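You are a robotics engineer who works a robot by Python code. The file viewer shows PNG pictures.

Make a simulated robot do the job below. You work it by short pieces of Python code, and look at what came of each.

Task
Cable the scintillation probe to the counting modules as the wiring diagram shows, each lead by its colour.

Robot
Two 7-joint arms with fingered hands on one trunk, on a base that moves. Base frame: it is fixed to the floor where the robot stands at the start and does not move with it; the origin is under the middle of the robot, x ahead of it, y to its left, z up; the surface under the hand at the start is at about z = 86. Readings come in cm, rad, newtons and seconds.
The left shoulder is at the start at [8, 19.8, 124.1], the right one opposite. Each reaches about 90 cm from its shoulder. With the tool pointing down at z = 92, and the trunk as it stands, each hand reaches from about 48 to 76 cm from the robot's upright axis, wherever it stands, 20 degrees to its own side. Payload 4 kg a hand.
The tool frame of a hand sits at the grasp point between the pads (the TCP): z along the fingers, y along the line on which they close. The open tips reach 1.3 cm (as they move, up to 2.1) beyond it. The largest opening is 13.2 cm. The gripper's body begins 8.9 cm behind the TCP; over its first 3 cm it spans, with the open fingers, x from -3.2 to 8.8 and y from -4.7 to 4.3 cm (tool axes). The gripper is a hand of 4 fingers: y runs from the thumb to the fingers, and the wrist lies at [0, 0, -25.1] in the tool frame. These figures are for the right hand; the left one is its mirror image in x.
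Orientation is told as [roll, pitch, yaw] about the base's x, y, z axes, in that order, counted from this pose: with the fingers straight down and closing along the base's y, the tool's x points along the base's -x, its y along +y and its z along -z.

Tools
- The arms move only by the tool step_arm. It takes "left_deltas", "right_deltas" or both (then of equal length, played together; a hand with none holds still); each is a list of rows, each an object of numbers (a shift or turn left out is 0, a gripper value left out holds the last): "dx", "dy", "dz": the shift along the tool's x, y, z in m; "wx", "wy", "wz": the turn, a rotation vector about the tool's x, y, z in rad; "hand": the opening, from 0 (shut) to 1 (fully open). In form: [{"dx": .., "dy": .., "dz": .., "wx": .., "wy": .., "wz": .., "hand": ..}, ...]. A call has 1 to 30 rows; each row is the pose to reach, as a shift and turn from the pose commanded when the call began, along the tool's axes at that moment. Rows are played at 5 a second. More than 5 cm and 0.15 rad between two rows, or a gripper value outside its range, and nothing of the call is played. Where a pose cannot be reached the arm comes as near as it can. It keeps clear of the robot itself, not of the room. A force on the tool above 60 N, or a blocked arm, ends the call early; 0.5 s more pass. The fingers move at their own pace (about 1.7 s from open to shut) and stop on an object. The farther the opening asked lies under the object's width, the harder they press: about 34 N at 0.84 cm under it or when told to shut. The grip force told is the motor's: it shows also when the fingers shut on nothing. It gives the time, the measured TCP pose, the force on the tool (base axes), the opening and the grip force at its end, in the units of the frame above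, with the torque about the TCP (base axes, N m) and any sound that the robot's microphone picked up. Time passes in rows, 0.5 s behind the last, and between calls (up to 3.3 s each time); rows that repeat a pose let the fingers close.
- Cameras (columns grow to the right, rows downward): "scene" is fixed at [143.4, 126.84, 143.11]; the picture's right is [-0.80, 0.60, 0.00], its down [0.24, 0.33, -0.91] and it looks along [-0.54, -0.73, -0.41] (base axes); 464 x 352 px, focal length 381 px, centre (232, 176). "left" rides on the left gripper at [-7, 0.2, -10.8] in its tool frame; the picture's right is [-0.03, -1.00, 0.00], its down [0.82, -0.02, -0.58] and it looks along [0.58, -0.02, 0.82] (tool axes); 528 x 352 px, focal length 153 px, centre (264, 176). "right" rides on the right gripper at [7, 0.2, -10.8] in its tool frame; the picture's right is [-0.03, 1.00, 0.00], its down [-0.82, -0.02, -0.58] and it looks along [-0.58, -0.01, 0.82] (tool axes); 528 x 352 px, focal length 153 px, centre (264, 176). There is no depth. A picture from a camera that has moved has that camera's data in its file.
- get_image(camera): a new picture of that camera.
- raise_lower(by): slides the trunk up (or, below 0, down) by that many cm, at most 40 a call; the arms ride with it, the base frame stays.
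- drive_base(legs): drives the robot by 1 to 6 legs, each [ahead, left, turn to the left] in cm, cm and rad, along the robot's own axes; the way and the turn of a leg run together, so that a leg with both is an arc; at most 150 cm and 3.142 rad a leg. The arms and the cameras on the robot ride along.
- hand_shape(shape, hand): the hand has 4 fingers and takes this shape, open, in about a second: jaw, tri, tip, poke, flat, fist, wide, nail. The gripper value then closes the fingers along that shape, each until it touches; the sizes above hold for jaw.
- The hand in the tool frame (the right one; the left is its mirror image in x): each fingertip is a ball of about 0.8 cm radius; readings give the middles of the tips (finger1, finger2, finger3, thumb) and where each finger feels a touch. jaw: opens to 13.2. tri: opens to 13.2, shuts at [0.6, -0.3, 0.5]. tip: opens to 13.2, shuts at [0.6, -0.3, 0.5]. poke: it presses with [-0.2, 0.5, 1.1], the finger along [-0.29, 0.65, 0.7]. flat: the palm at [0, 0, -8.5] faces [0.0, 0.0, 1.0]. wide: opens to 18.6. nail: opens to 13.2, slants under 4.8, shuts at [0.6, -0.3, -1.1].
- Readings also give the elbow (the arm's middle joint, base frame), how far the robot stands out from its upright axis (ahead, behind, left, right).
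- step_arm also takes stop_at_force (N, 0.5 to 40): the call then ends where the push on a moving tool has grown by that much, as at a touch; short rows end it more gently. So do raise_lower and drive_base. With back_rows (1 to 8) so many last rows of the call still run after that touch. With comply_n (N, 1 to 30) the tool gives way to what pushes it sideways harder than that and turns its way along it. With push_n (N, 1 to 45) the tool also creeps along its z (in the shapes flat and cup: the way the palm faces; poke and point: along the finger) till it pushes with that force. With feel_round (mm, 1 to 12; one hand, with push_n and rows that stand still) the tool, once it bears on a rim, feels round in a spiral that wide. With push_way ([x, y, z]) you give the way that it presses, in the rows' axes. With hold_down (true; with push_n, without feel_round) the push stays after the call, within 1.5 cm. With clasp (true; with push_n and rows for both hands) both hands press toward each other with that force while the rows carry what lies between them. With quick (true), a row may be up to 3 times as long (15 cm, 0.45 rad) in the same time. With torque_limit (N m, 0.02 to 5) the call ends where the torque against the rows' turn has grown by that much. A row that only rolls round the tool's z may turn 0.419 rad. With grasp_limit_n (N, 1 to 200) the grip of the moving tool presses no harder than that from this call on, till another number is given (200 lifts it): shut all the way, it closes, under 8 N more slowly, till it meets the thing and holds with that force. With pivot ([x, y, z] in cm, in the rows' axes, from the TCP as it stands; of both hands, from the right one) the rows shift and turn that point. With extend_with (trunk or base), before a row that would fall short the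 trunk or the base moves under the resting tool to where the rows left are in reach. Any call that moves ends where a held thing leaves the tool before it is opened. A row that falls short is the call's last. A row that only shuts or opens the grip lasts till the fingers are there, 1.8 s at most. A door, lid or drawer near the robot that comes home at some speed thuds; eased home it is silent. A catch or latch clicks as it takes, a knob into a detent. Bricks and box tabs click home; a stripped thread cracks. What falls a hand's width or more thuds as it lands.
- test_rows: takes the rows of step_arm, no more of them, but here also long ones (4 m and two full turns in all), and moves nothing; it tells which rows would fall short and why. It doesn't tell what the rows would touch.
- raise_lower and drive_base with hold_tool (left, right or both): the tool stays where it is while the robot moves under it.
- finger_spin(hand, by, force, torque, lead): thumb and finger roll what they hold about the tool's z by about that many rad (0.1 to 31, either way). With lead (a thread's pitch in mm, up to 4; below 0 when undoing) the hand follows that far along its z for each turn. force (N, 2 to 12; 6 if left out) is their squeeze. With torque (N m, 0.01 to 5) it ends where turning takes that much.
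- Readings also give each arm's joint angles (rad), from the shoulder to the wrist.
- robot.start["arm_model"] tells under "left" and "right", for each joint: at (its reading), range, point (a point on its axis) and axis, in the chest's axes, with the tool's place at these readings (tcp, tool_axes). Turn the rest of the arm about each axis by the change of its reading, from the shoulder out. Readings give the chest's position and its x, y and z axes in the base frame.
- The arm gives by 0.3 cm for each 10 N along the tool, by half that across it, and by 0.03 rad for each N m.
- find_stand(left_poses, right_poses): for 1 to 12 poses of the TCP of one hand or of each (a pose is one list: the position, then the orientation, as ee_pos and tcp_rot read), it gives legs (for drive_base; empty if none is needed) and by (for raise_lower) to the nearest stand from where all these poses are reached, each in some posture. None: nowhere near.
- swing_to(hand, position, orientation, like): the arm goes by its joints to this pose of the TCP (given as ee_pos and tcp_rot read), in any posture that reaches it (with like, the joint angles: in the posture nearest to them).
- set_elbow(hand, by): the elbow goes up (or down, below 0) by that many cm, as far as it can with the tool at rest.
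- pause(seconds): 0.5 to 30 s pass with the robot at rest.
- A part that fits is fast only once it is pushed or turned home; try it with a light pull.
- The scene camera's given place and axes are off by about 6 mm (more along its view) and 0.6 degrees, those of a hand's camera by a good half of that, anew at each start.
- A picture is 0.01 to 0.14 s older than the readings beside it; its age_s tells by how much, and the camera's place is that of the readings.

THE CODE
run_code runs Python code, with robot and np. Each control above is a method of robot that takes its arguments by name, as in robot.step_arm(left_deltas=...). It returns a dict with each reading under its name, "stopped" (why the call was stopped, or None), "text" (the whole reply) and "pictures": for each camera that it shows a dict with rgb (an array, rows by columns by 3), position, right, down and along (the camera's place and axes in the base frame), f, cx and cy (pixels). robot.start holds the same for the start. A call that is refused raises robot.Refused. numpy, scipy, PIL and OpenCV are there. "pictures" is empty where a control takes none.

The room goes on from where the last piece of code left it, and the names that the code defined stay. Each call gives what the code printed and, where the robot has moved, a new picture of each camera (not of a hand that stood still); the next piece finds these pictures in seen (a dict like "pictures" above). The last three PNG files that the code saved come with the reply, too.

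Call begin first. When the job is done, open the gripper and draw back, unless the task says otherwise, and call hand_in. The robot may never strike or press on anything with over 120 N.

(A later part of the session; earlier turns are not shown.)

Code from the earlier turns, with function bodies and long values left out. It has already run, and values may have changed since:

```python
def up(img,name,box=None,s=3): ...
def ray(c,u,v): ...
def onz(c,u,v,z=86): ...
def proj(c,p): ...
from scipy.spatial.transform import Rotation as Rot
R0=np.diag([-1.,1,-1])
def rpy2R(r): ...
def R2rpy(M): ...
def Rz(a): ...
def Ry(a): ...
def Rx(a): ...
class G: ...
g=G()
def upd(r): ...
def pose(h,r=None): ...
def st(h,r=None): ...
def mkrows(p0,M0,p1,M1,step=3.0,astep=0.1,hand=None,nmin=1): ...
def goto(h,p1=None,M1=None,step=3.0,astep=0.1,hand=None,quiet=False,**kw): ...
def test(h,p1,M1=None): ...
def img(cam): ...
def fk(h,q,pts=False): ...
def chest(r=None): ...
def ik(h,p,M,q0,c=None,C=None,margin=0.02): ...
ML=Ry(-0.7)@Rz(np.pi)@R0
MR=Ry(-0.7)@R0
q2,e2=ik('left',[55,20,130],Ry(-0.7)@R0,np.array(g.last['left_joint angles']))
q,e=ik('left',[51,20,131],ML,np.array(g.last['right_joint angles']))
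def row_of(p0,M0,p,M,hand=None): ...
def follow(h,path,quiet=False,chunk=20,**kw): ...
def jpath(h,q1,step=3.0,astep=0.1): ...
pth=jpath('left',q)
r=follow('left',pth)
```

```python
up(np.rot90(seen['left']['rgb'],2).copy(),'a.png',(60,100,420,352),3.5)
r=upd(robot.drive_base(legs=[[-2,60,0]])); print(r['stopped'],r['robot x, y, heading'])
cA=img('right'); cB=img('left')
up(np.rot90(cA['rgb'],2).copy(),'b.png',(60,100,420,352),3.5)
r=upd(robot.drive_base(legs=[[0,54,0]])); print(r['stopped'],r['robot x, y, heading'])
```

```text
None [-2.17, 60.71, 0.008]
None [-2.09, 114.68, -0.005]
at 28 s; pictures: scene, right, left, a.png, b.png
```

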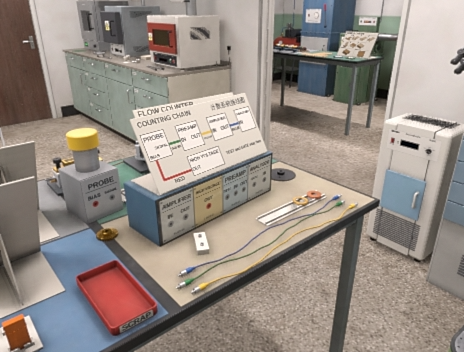

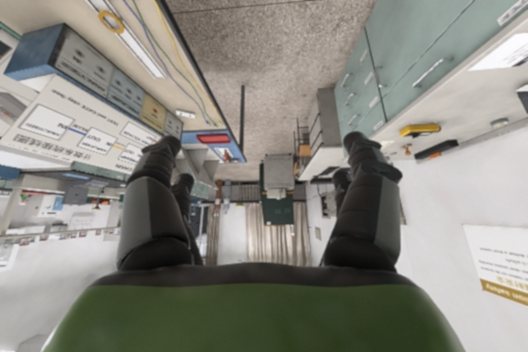

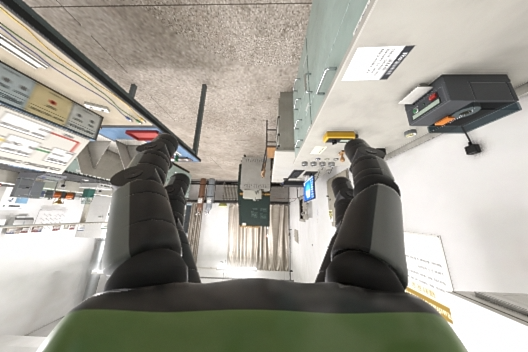

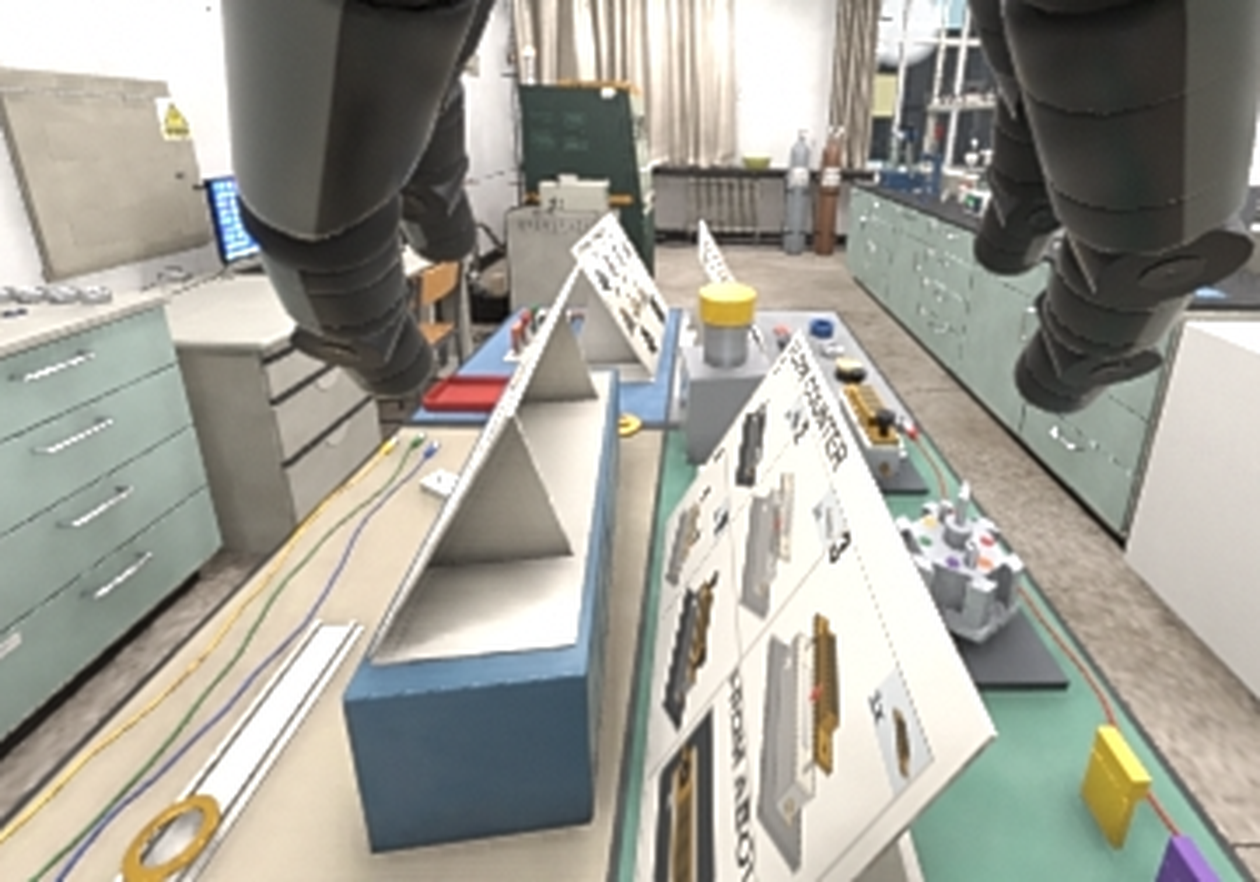

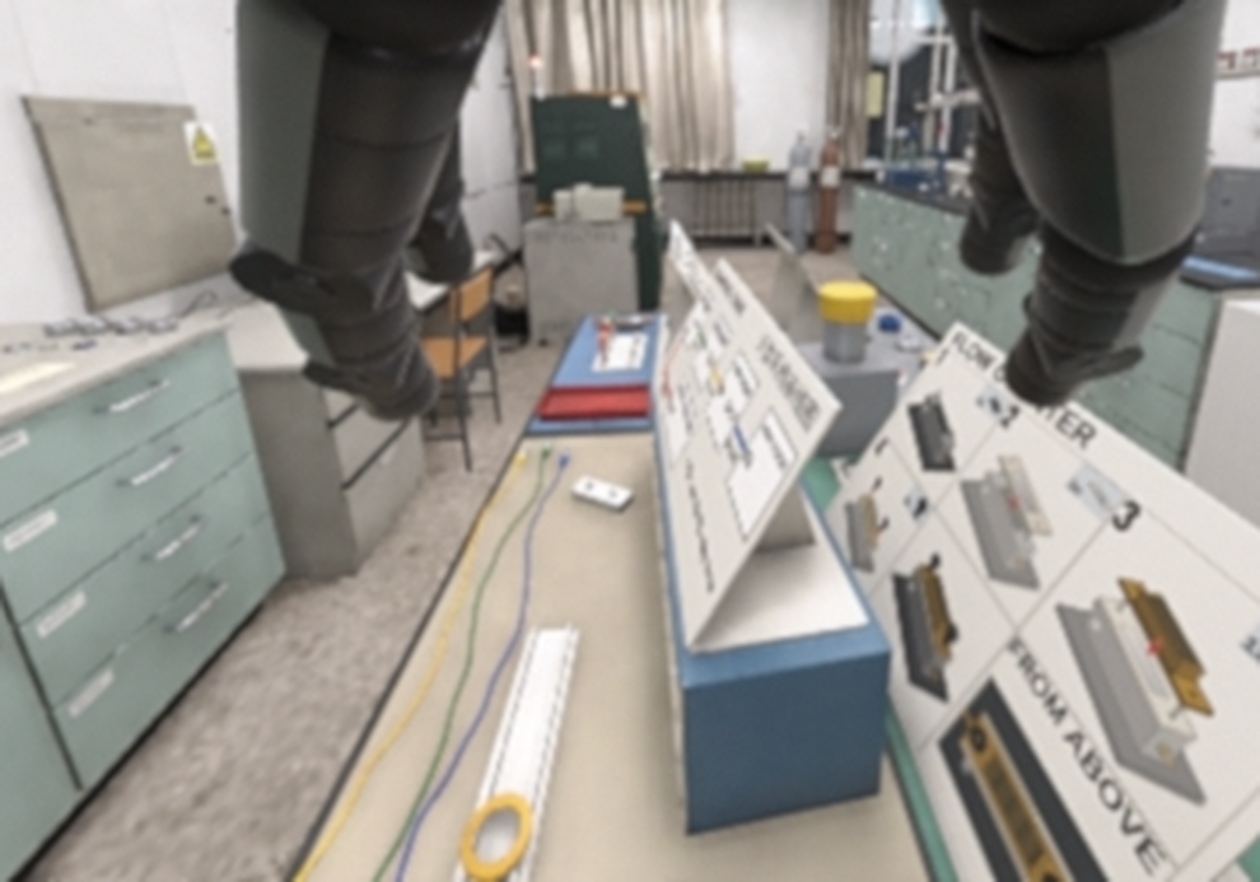

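```python
for k,(u,v) in {'cab':(306,40),'cab2':(293,90)}.items(): print(k,onz(seen['left'],u,v,0).round(1))
g.sv=[dict(seen['left']),dict(seen['right']),cA,cB]
r=upd(robot.drive_base(legs=[[50,2,0],[0,0,-1.565],[0,40,0]])); print(r['stopped'],r['robot x, y, heading'],r['stands out'])
```

```text
cab [125.2 166.2   0. ]
cab2 [174.8 166.1   0. ]
None [88.62, 118.1, -1.526] [54.0, 27.5, 28.2, 28.8]
at 38 s; pictures: scene, right, left
```

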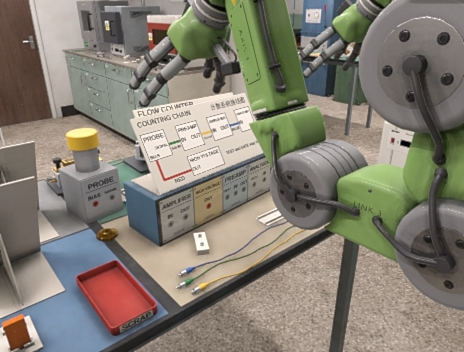

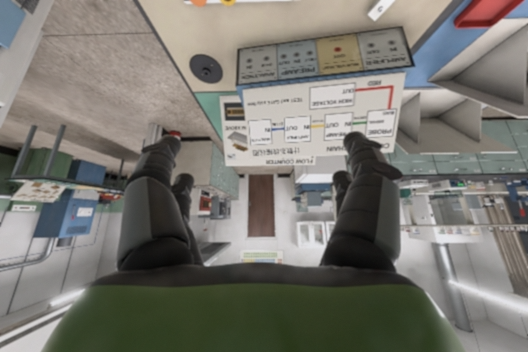

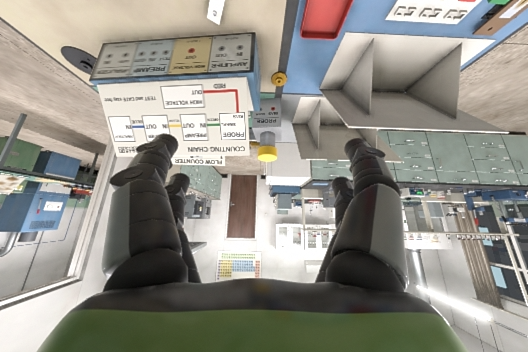

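```python
def Mh(h,az,tilt=0.0,roll=0.0):
    M=Rz(az)@Rx(roll)@Ry(-tilt)
    return M@R0 if h=='right' else M@Rz(np.pi)@R0
def show(c,name,box=None,s=3):
    # picture turned upright; box in the turned picture
    up(np.rot90(c['rgb'],2).copy(),name,box,s)
r=upd(robot.raise_lower(by=-16)); print(r['chest position'])
r=goto('left',[98,53,113],Mh('left',-np.pi/2,0.65))
r=goto('right',[70,56,104],Mh('right',-np.pi/2,0.35))
cL=img('left'); cR=img('right'); g.sv+=[cL,cR]
show(cL,'a.png',(100,70,528,352),3.3); show(cR,'b.png',(50,70,480,352),3.3)
```

```text
[88.75, 117.93, 123.87]
left t 42.0 p [97.93, 52.9, 112.76] rot [0.002, 0.643, 1.575] F [0.1, -0.2, 0.8] T [0.03, 0.04, -0.03] gap 13.19 gf 0.0 stop None
  err [-0.07 -0.1  -0.24] 0.008 q [-0.298, 0.398, 1.04, 1.089, 2.049, 2.431, 0.794]
right t 44.2 p [70.05, 55.9, 104.36] rot [-0.003, -0.353, -1.572] F [-0.6, 0.1, -0.4] T [0.02, -0.02, 0.05] gap 13.22 gf 0.1 stop None
  err [ 0.05 -0.1   0.36] 0.005 q [0.031, 0.147, 1.258, 0.925, 2.063, 2.602, 0.517]
at 44 s; pictures: scene, right, left, a.png, b.png
```

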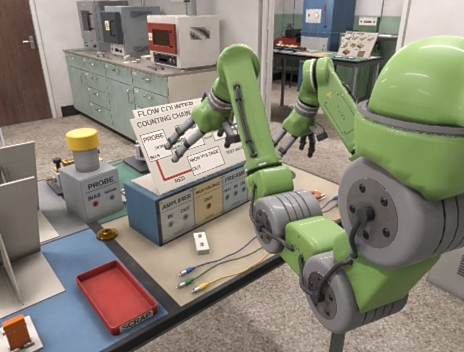

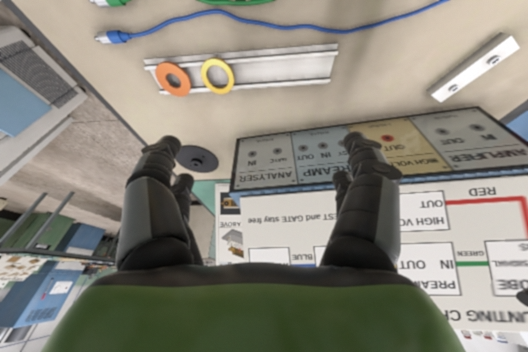

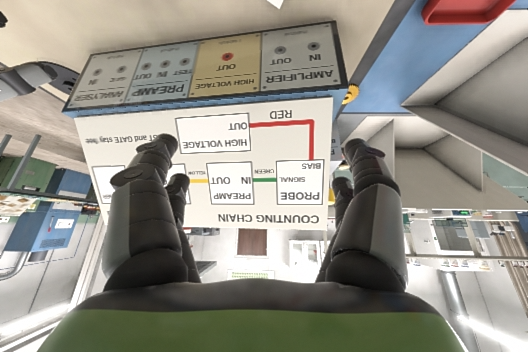

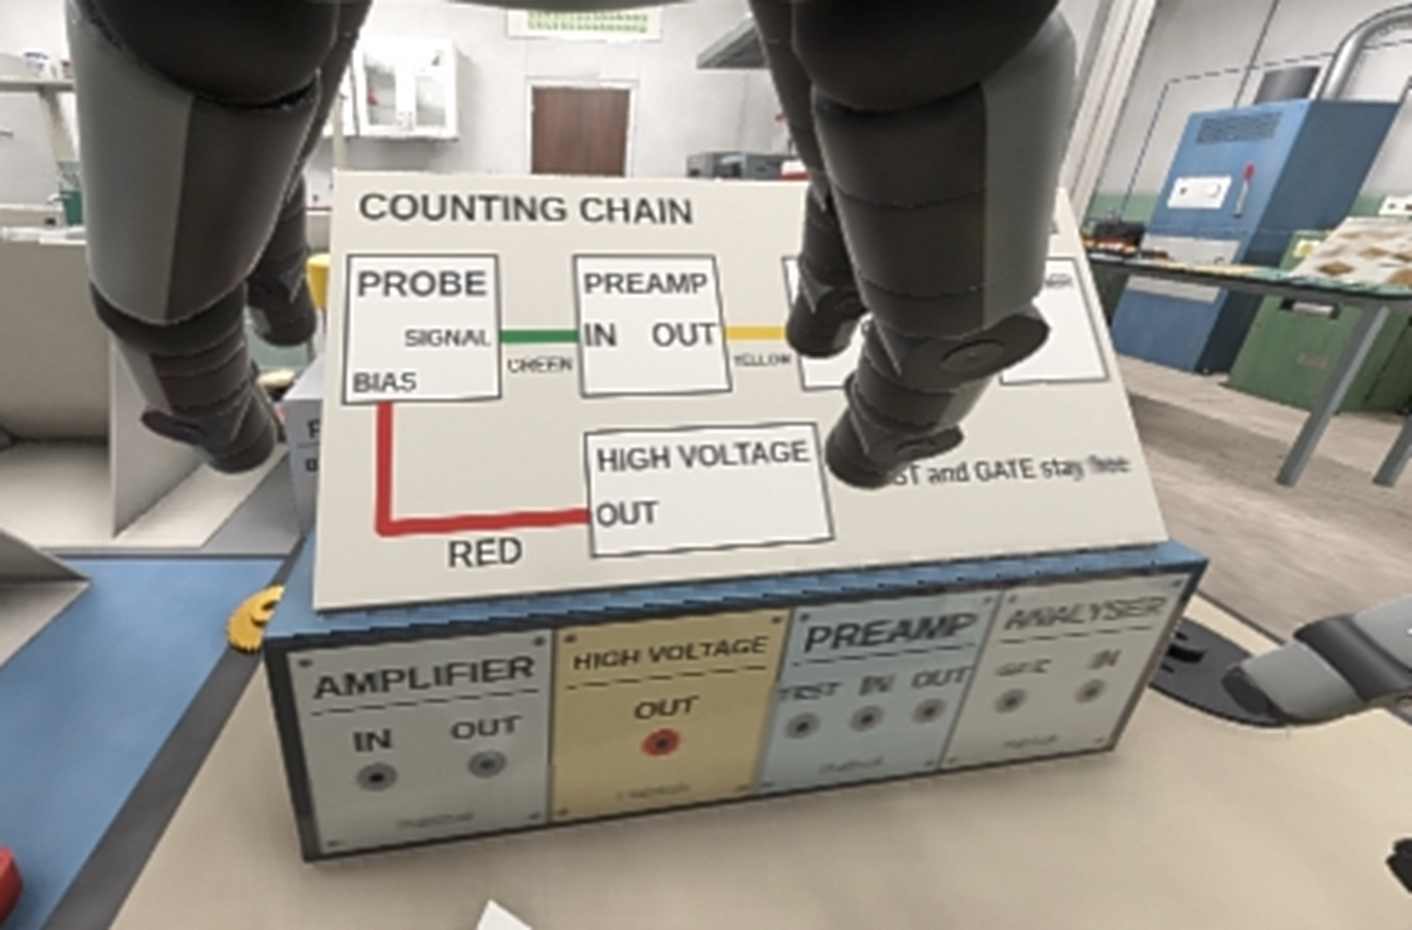

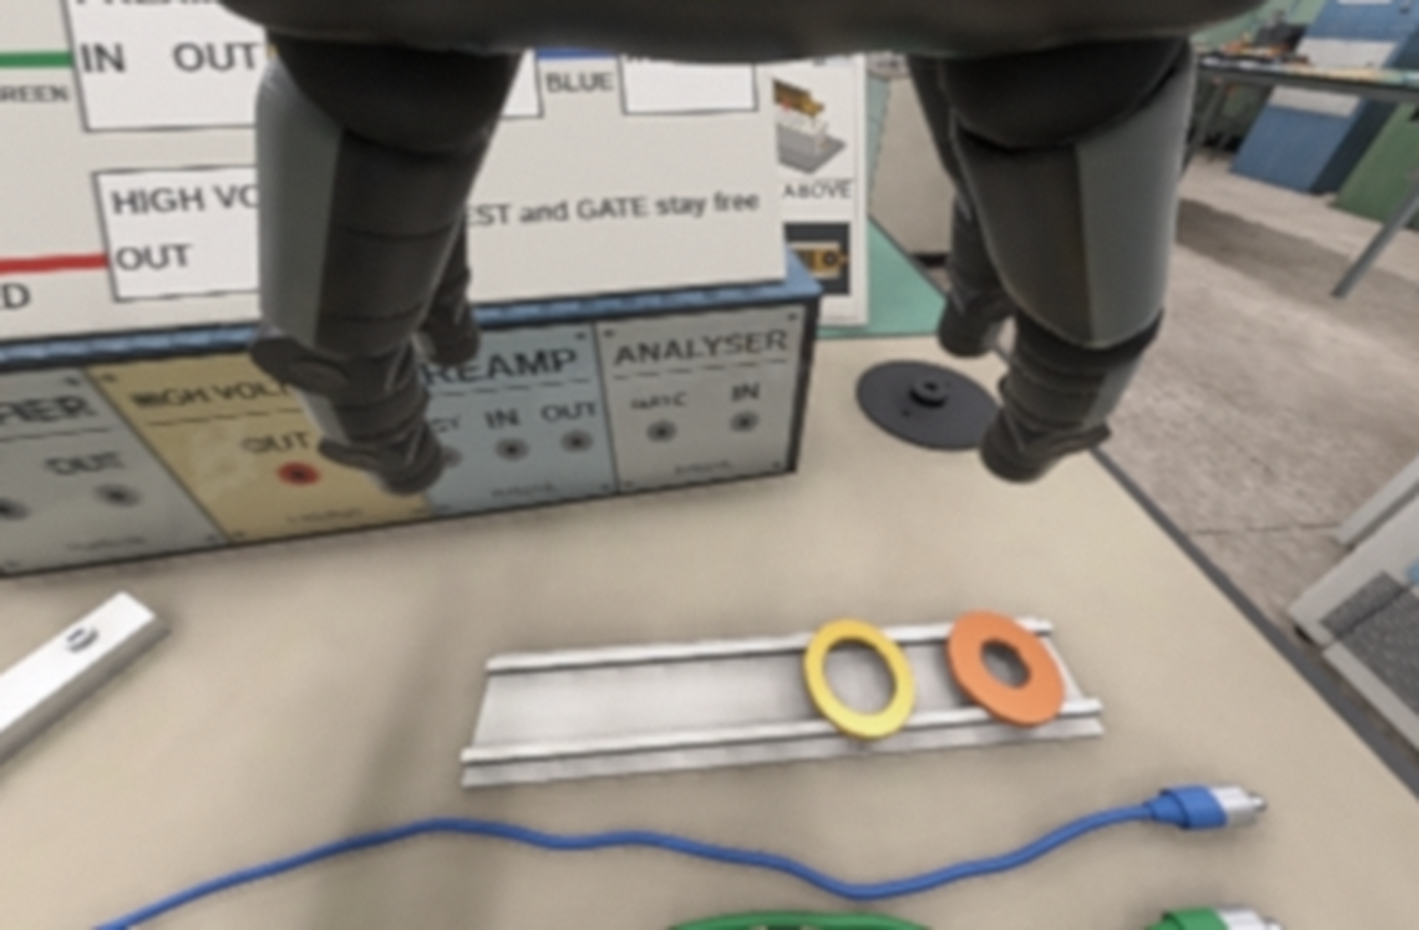

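```python
r=goto('left',[110,63,105],Mh('left',-np.pi/2,0.2))
r=goto('left',[111,66,94],Mh('left',-np.pi/2,0.1))
r=goto('right',[50,62,101],Mh('right',-np.pi/2,0.1))
r=goto('right',[49,62,94],Mh('right',-np.pi/2,0.1))
cL=img('left'); cR=img('right'); g.sv+=[cL,cR]; g.pl=[cL]; g.pr=[cR]
show(cL,'a.png',(164,150,364,310),6); show(cR,'b.png',(164,150,364,310),6)
```

```text
left t 46.0 p [109.9, 62.99, 104.93] rot [0.0, 0.201, 1.565] F [-0.1, 0.1, -0.4] T [0.0, 0.0, 0.0] gap 13.19 gf 0.2 stop None
  err [-0.1  -0.01 -0.07] 0.006 q [-0.023, 0.014, 1.555, 0.698, 1.845, 2.869, 0.241]
left t 47.3 p [111.27, 66.07, 94.02] rot [0.0, 0.099, 1.575] F [-1.2, -0.1, 1.0] T [-0.01, 0.02, -0.01] gap 13.19 gf 0.0 stop None
  err [0.27 0.07 0.02] 0.004 q [0.007, -0.15, 1.332, 0.93, 2.0, 2.698, 0.375]
right t 49.5 p [49.83, 61.77, 100.71] rot [-0.001, -0.099, -1.571] F [0.5, -0.4, 0.6] T [0.03, 0.01, 0.0] gap 13.22 gf 0.0 stop None
  err [-0.17 -0.23 -0.29] 0.001 q [0.459, 0.229, 1.34, 0.539, 2.033, 2.704, 0.028]
right t 50.9 p [49.12, 62.04, 94.2] rot [-0.001, -0.098, -1.571] F [0.6, -1.0, 0.3] T [-0.01, 0.02, 0.03] gap 13.22 gf 0.0 stop None
  err [0.12 0.04 0.2 ] 0.002 q [0.476, 0.169, 1.133, 0.74, 2.168, 2.545, 0.141]
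at 51 s; pictures: scene, right, left, a.png, b.png
```

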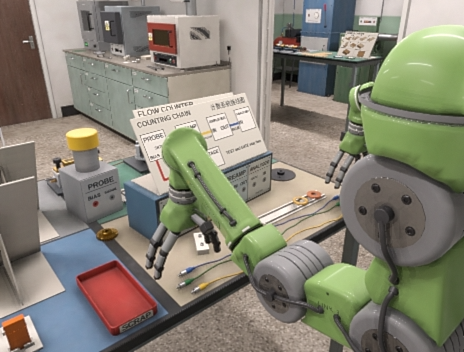

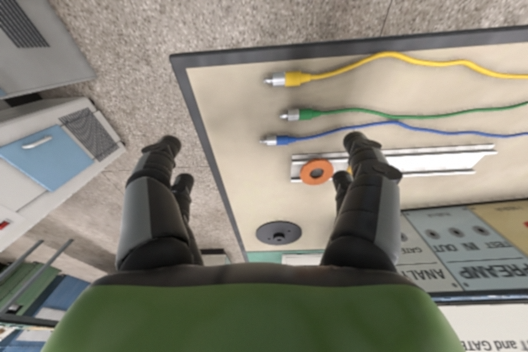

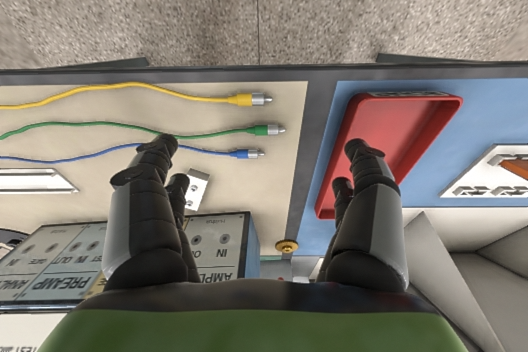

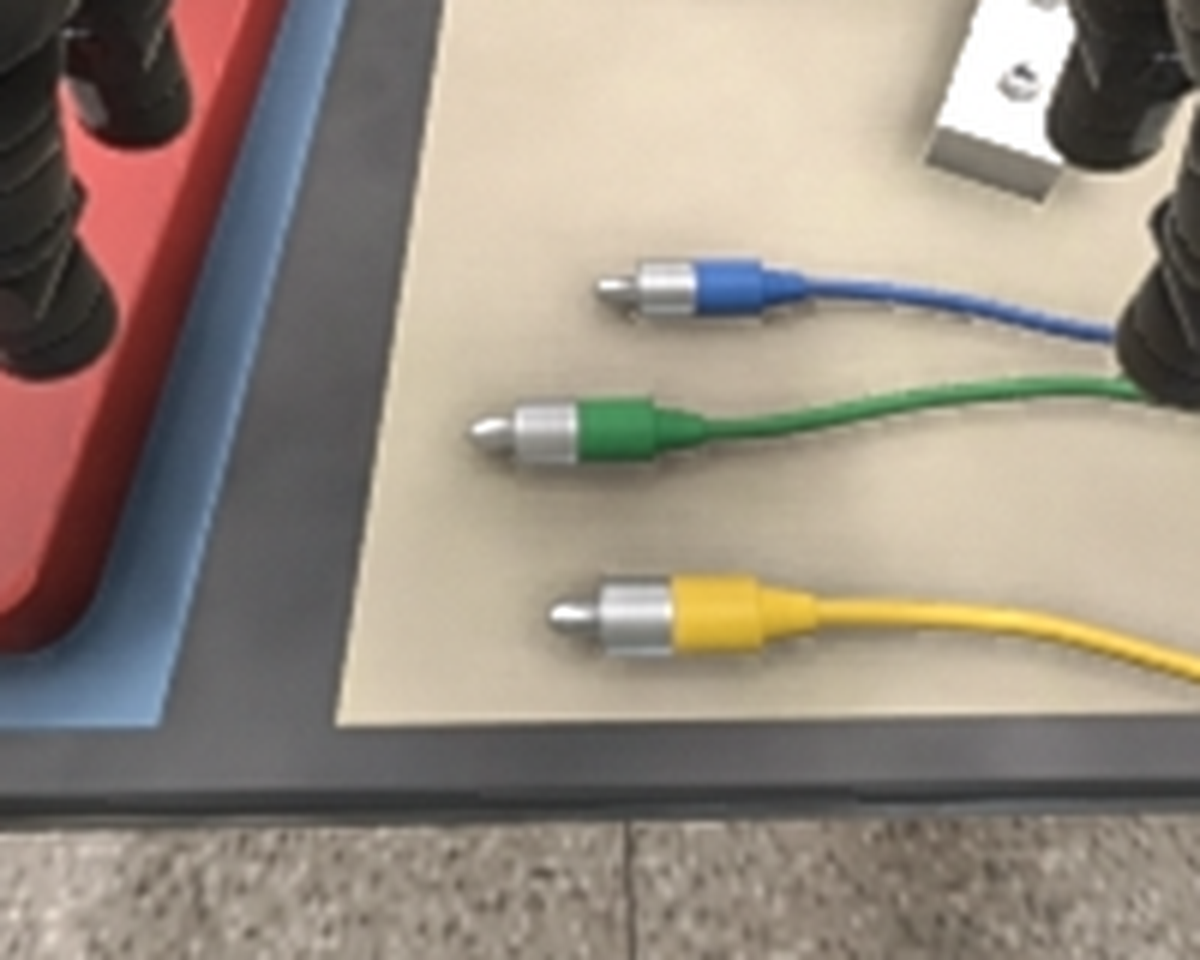

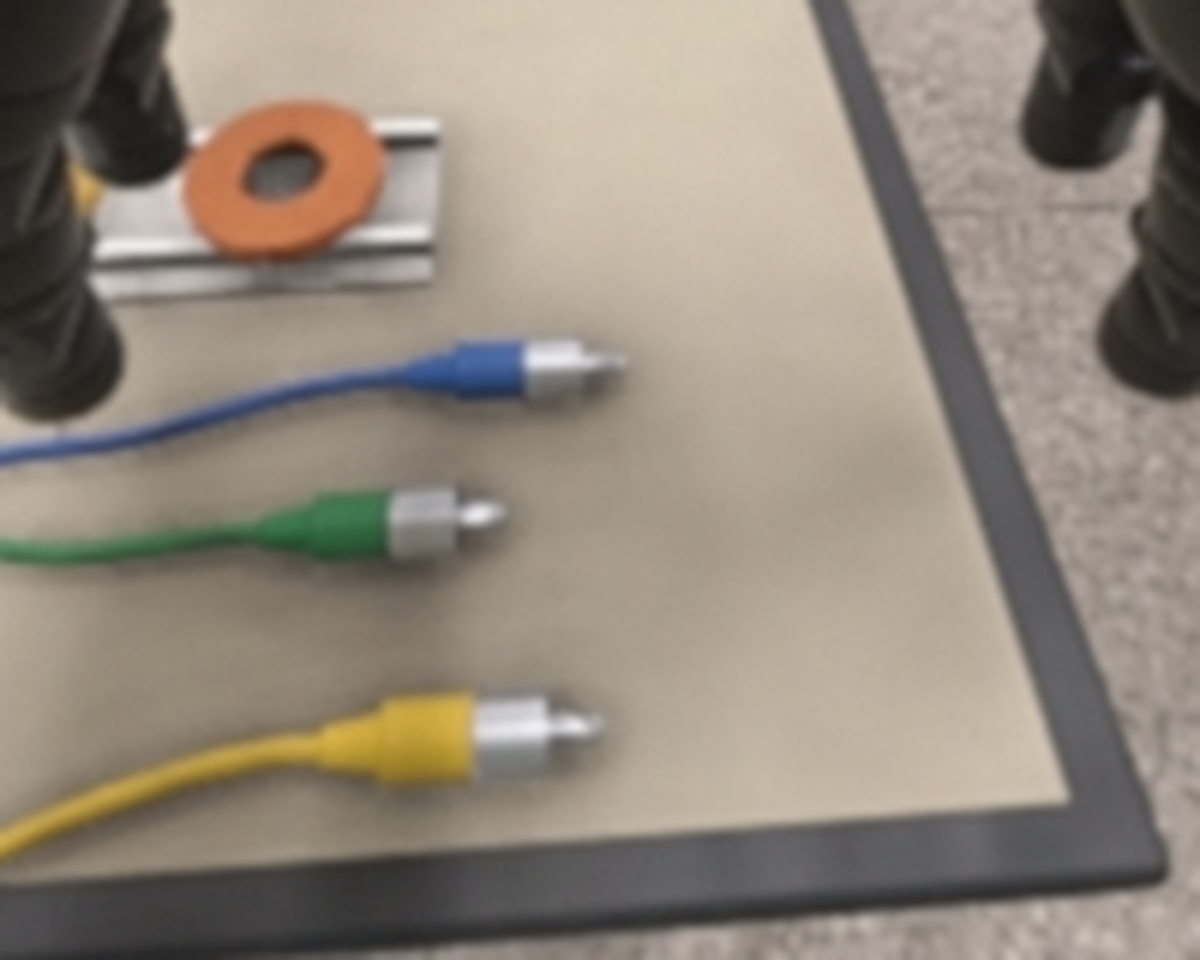

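```python
def uv(x,y,box,s): return 528-(box[0]+x/s), 352-(box[1]+y/s)
B=(164,150,364,310)
def m(c,x,y,z=86.7,box=B,s=6): return onz(c,*uv(x,y,box,s),z)
for n,pp in {'yel':[(548,615),(600,616),(672,616),(760,614),(815,612),(715,576),(715,653),(575,600),(575,632)],'grn':[(468,433),(516,433),(578,432),(653,430),(703,430)],'blu':[(594,289),(638,289),(695,288),(760,287),(803,287)]}.items():
    print('L',n,[m(cL,*p)[:2].round(2).tolist() for p in pp])
for n,pp in {'yel':[(605,724),(548,730),(474,736),(382,741),(322,748),(430,695),(430,783)],'grn':[(510,515),(456,520),(390,524),(314,528),(262,533)],'blu':[(628,364),(582,367),(524,369),(456,372),(410,376)]}.items():
    print('R',n,[m(cR,*p)[:2].round(2).tolist() for p in pp])
r=goto('left',[111,66,100]); r=goto('right',[49,62,100])
r=upd(robot.hand_shape(shape='nail',hand='left')); print(r['left_fingertips'])
for hv in (0.3,0.2,0.1):
    r=upd(robot.step_arm(left_deltas=[{'hand':hv}]*3)); print(hv,r['left_finger_gap'],r['left_fingertips'])
```

```text
L yel [[111.91, 69.67], [110.99, 69.66], [109.73, 69.62], [108.19, 69.55], [107.22, 69.49], [108.94, 68.94], [109.01, 70.19], [111.44, 69.41], [111.42, 69.93]]
L grn [[113.72, 66.37], [112.76, 66.34], [111.53, 66.29], [110.03, 66.2], [109.03, 66.17]]
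L blu [[111.32, 62.92], [110.34, 62.9], [109.06, 62.83], [107.61, 62.77], [106.64, 62.74]]
R yel [[49.32, 67.25], [50.25, 67.31], [51.46, 67.36], [52.95, 67.4], [53.91, 67.47], [52.23, 66.76], [52.11, 67.99]]
R grn [[51.02, 63.81], [52.03, 63.88], [53.26, 63.93], [54.67, 63.97], [55.62, 64.03]]
R blu [[48.66, 60.72], [49.63, 60.77], [50.85, 60.79], [52.27, 60.82], [53.23, 60.89]]
left t 51.8 p [110.73, 66.04, 99.97] rot [-0.002, 0.099, 1.575] F [0.5, 0.5, 0.3] T [0.01, 0.04, -0.03] gap 13.19 gf 0.1 stop None
  err [-0.27  0.04 -0.03] 0.0 q [-0.002, -0.126, 1.578, 0.703, 1.866, 2.843, 0.251]
right t 52.7 p [49.02, 62.15, 100.04] rot [-0.001, -0.101, -1.571] F [0.5, 0.5, -0.9] T [-0.03, -0.03, 0.0] gap 13.22 gf 0.1 stop None
  err [0.02 0.15 0.04] 0.003 q [0.478, 0.225, 1.306, 0.576, 2.039, 2.702, 0.012]
[[-1.75, 7.43, 0.46], [1.77, 7.37, 0.57], [1.77, -7.42, 0.49], [-1.82, -7.39, 0.44]]
0.3 3.91 [[-1.8, 2.65, -1.1], [1.83, 2.77, -1.08], [1.82, -2.72, -1.06], [-1.8, -2.76, -1.08]]
0.2 2.51 [[-1.78, 2.13, -1.12], [1.83, 2.1, -1.08], [1.77, -2.05, -1.09], [-1.81, -2.1, -1.1]]
0.1 1.33 [[-1.88, 1.39, -1.14], [1.75, 1.38, -1.11], [1.74, -1.36, -1.21], [-1.86, -1.49, -1.09]]
at 59 s; pictures: scene, right, left
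```

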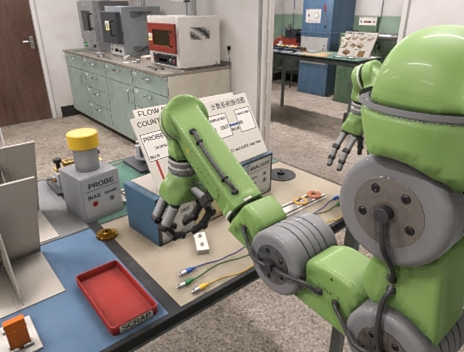

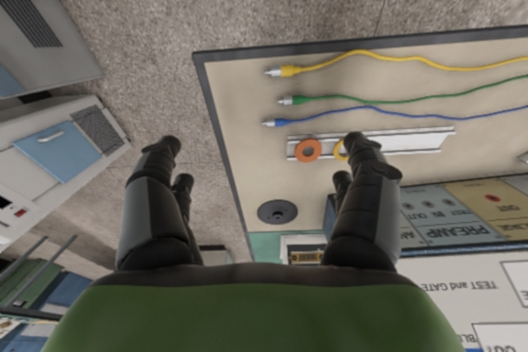

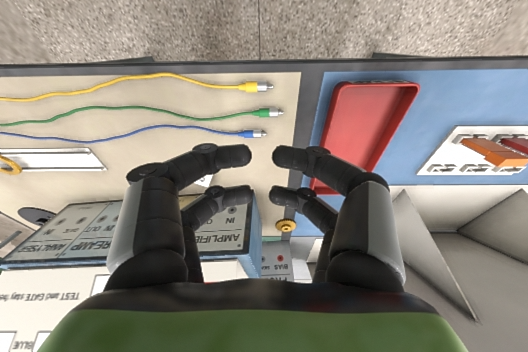

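```python
ims=[]
for sh in ('nail','tip','tri','jaw'):
    if sh!='nail': r=upd(robot.hand_shape(shape=sh,hand='left'))
    for hv in (0.2,0.1,0.0):
        r=upd(robot.step_arm(left_deltas=[{'hand':hv}]*3)); print(sh,hv,r['left_finger_gap'],r['left_grasp_force'],r['left_fingertips'])
        if hv==0.1: ims.append(np.rot90(img('left')['rgb'],2)[60:240,150:380])
up(np.vstack([np.hstack(ims[:2]),np.hstack(ims[2:])]),'a.png',None,3)
print(r['text'])
```

```text
nail 0.2 2.55 0.1 [[-1.81, 2.12, -1.1], [1.8, 2.08, -1.08], [1.79, -2.11, -1.12], [-1.85, -2.0, -1.16]]
nail 0.1 1.25 0.1 [[-1.77, 1.41, -1.08], [1.78, 1.36, -1.05], [1.77, -1.45, -1.11], [-1.84, -1.47, -1.12]]
nail 0.0 0.01 33.5 [[-1.83, 0.5, -1.23], [1.74, 0.57, -1.2], [1.81, -0.54, -1.21], [-1.75, -0.42, -1.13]]
tip 0.2 2.57 0.1 [[-1.78, 2.08, 0.5], [1.81, 2.12, 0.43], [1.82, -2.09, 0.46], [-1.82, -2.1, 0.53]]
tip 0.1 1.28 0.0 [[-1.76, 1.37, 0.41], [1.87, 1.42, 0.47], [1.77, -1.36, 0.53], [-1.76, -1.46, 0.5]]
tip 0.0 0.0 33.9 [[-1.82, 0.6, 0.48], [1.77, 0.52, 0.38], [1.81, -0.42, 0.37], [-1.73, -0.21, 0.36]]
tri 0.2 2.63 0.1 [[-1.84, 2.14, 0.51], [1.77, 2.18, 0.56], [1.8, -2.13, 0.5], [-1.8, -2.09, 0.41]]
tri 0.1 1.32 0.1 [[-1.73, 1.5, 0.57], [1.79, 1.43, 0.47], [1.78, -1.41, 0.49], [-1.8, -1.42, 0.49]]
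tri 0.0 0.02 34.1 [[-1.83, 0.43, 0.56], [1.77, 0.38, 0.42], [1.85, -0.51, 0.41], [-1.73, -0.42, 0.39]]
jaw 0.2 2.57 0.1 [[-1.72, 2.18, 0.48], [1.79, 2.11, 0.62], [1.79, -2.16, 0.51], [-1.78, -2.09, 0.53]]
jaw 0.1 1.26 0.0 [[-1.84, 1.45, 0.52], [1.85, 1.38, 0.46], [1.84, -1.39, 0.57], [-1.83, -1.53, 0.49]]
jaw 0.0 0.0 33.8 [[-1.74, 0.55, 0.45], [1.83, 0.46, 0.41], [1.79, -0.43, 0.38], [-1.79, -0.31, 0.39]]
time: 82.4
left_ee_pos: [110.75, 66.05, 99.95]
left_tcp_rot: [-0.002, 0.099, 1.575]
left_contact_force: [0.2, -0.4, 0.2]
left_mean force: [0.19, 0.0, 0.05]
left_wrist_torque: [-0.03, -0.01, -0.03]
left_finger_gap: 0.0
left_grasp_force: 33.8
left_shape: jaw
left_fingertips: [[-1.74, 0.55, 0.45], [1.83, 0.46, 0.41], [1.79, -0.43, 0.38], [-1.79, -0.31, 0.39]]
left_joint angles: [-0.002, -0.126, 1.578, 0.705, 1.868, 2.843, 0.251]
left_elbow: [109.44, 96.12, 111.1]
right_ee_pos: [49.01, 62.14, 99.99]
right_tcp_rot: [0.0, -0.098, -1.571]
right_contact_force: [-0.6, -0.2, 0.4]
right_mean force: [0.15, -0.11, 0.08]
right_wrist_torque: [-0.02, -0.02, 0.02]
right_finger_gap: 13.22
right_grasp_force: 0.1
right_shape: jaw
right_fingertips: [[1.92, 7.47, 0.52], [-1.78, 7.42, 0.47], [-1.74, -7.37, 0.46], [1.8, -7.38, 0.53]]
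right_joint angles: [0.478, 0.225, 1.304, 0.576, 2.039, 2.702, 0.012]
right_elbow: [60.87, 90.43, 112.74]
left joints allow a turn about the tool's z of: [3.316, -2.618]
trunk travel left (down, up): [-67.1, 16.9]
robot x, y, heading: [88.64, 118.11, -1.526]
stands out: [57.2, 27.5, 27.5, 50.8]
chest position: [88.77, 117.79, 126.26]
chest axes: [[0.048, -0.9988, -0.0025], [0.9988, 0.048, 0.0006], [-0.0005, -0.0025, 1.0]]
at 82 s; pictures: scene, left, a.png
```

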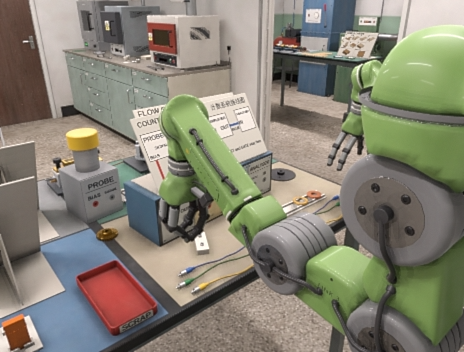

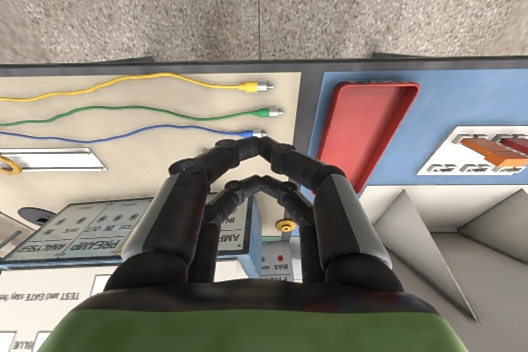

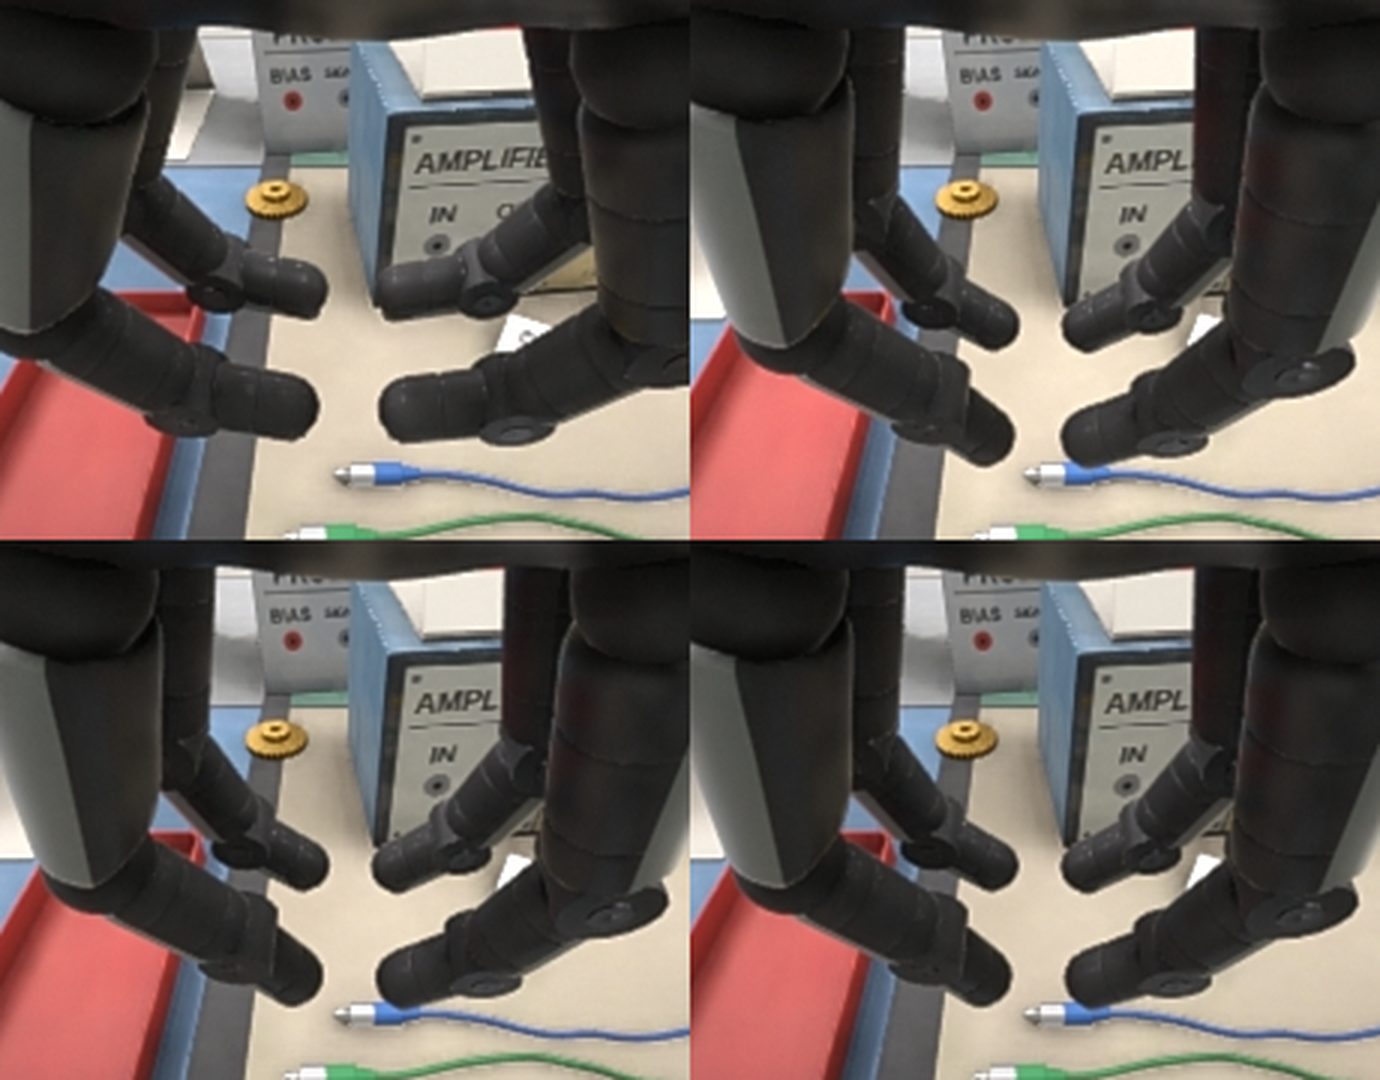

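```python
def snap(h):
    r=robot.get_image(camera=h); c=dict(r['pictures'][h]); c['h']=h; c['tp'],c['tM']=pose(h); return c
AZ=-1.413
g.views=[]
r=goto('left',[111,66,100],Mh('left',AZ,0.3),hand=1.0)
for p,az,t in [([103,57,95],AZ,0.6),([92,55,94],AZ,0.9),([82,54,95],AZ-0.15,0.6)]:
    r=goto('left',p,Mh('left',az,t)); g.views.append(snap('left'))
for i,n in enumerate('abc'): show(g.views[i],n+'.png',(64,60,464,300),3.4)
```

```text
left t 83.6 p [111.08, 65.98, 99.93] rot [0.003, 0.299, 1.729] F [1.2, -0.5, -1.3] T [0.01, -0.01, -0.01] gap 13.09 gf 0.1 stop None
  err [ 0.08 -0.02 -0.07] 0.003 q [-0.016, -0.271, 1.433, 1.133, 1.998, 2.653, 0.569]
left t 85.6 p [103.21, 57.09, 95.08] rot [-0.004, 0.597, 1.724] F [0.2, 0.1, -0.4] T [-0.01, 0.03, -0.03] gap 13.13 gf 0.1 stop None
  err [0.21 0.09 0.08] 0.005 q [-0.241, -0.061, 0.904, 1.361, 2.283, 1.998, 1.19]
left t 87.0 p [91.82, 54.74, 93.98] rot [0.0, 0.905, 1.734] F [-1.1, 0.5, 0.5] T [0.02, 0.02, -0.01] gap 13.13 gf 0.1 stop None
  err [-0.18 -0.26 -0.02] 0.007 q [-0.55, -0.005, 0.674, 1.396, 2.155, 1.566, 1.705]
left t 88.3 p [82.24, 53.88, 95.1] rot [-0.002, 0.604, 1.578] F [0.1, -0.5, 0.8] T [0.01, -0.01, -0.02] gap 13.13 gf 0.1 stop None
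  err [ 0.24 -0.12  0.1 ] 0.004 q [-0.607, 0.34, 0.681, 1.049, 2.232, 1.873, 1.466]
at 88 s; pictures: scene, left, a.png, b.png, c.png
```

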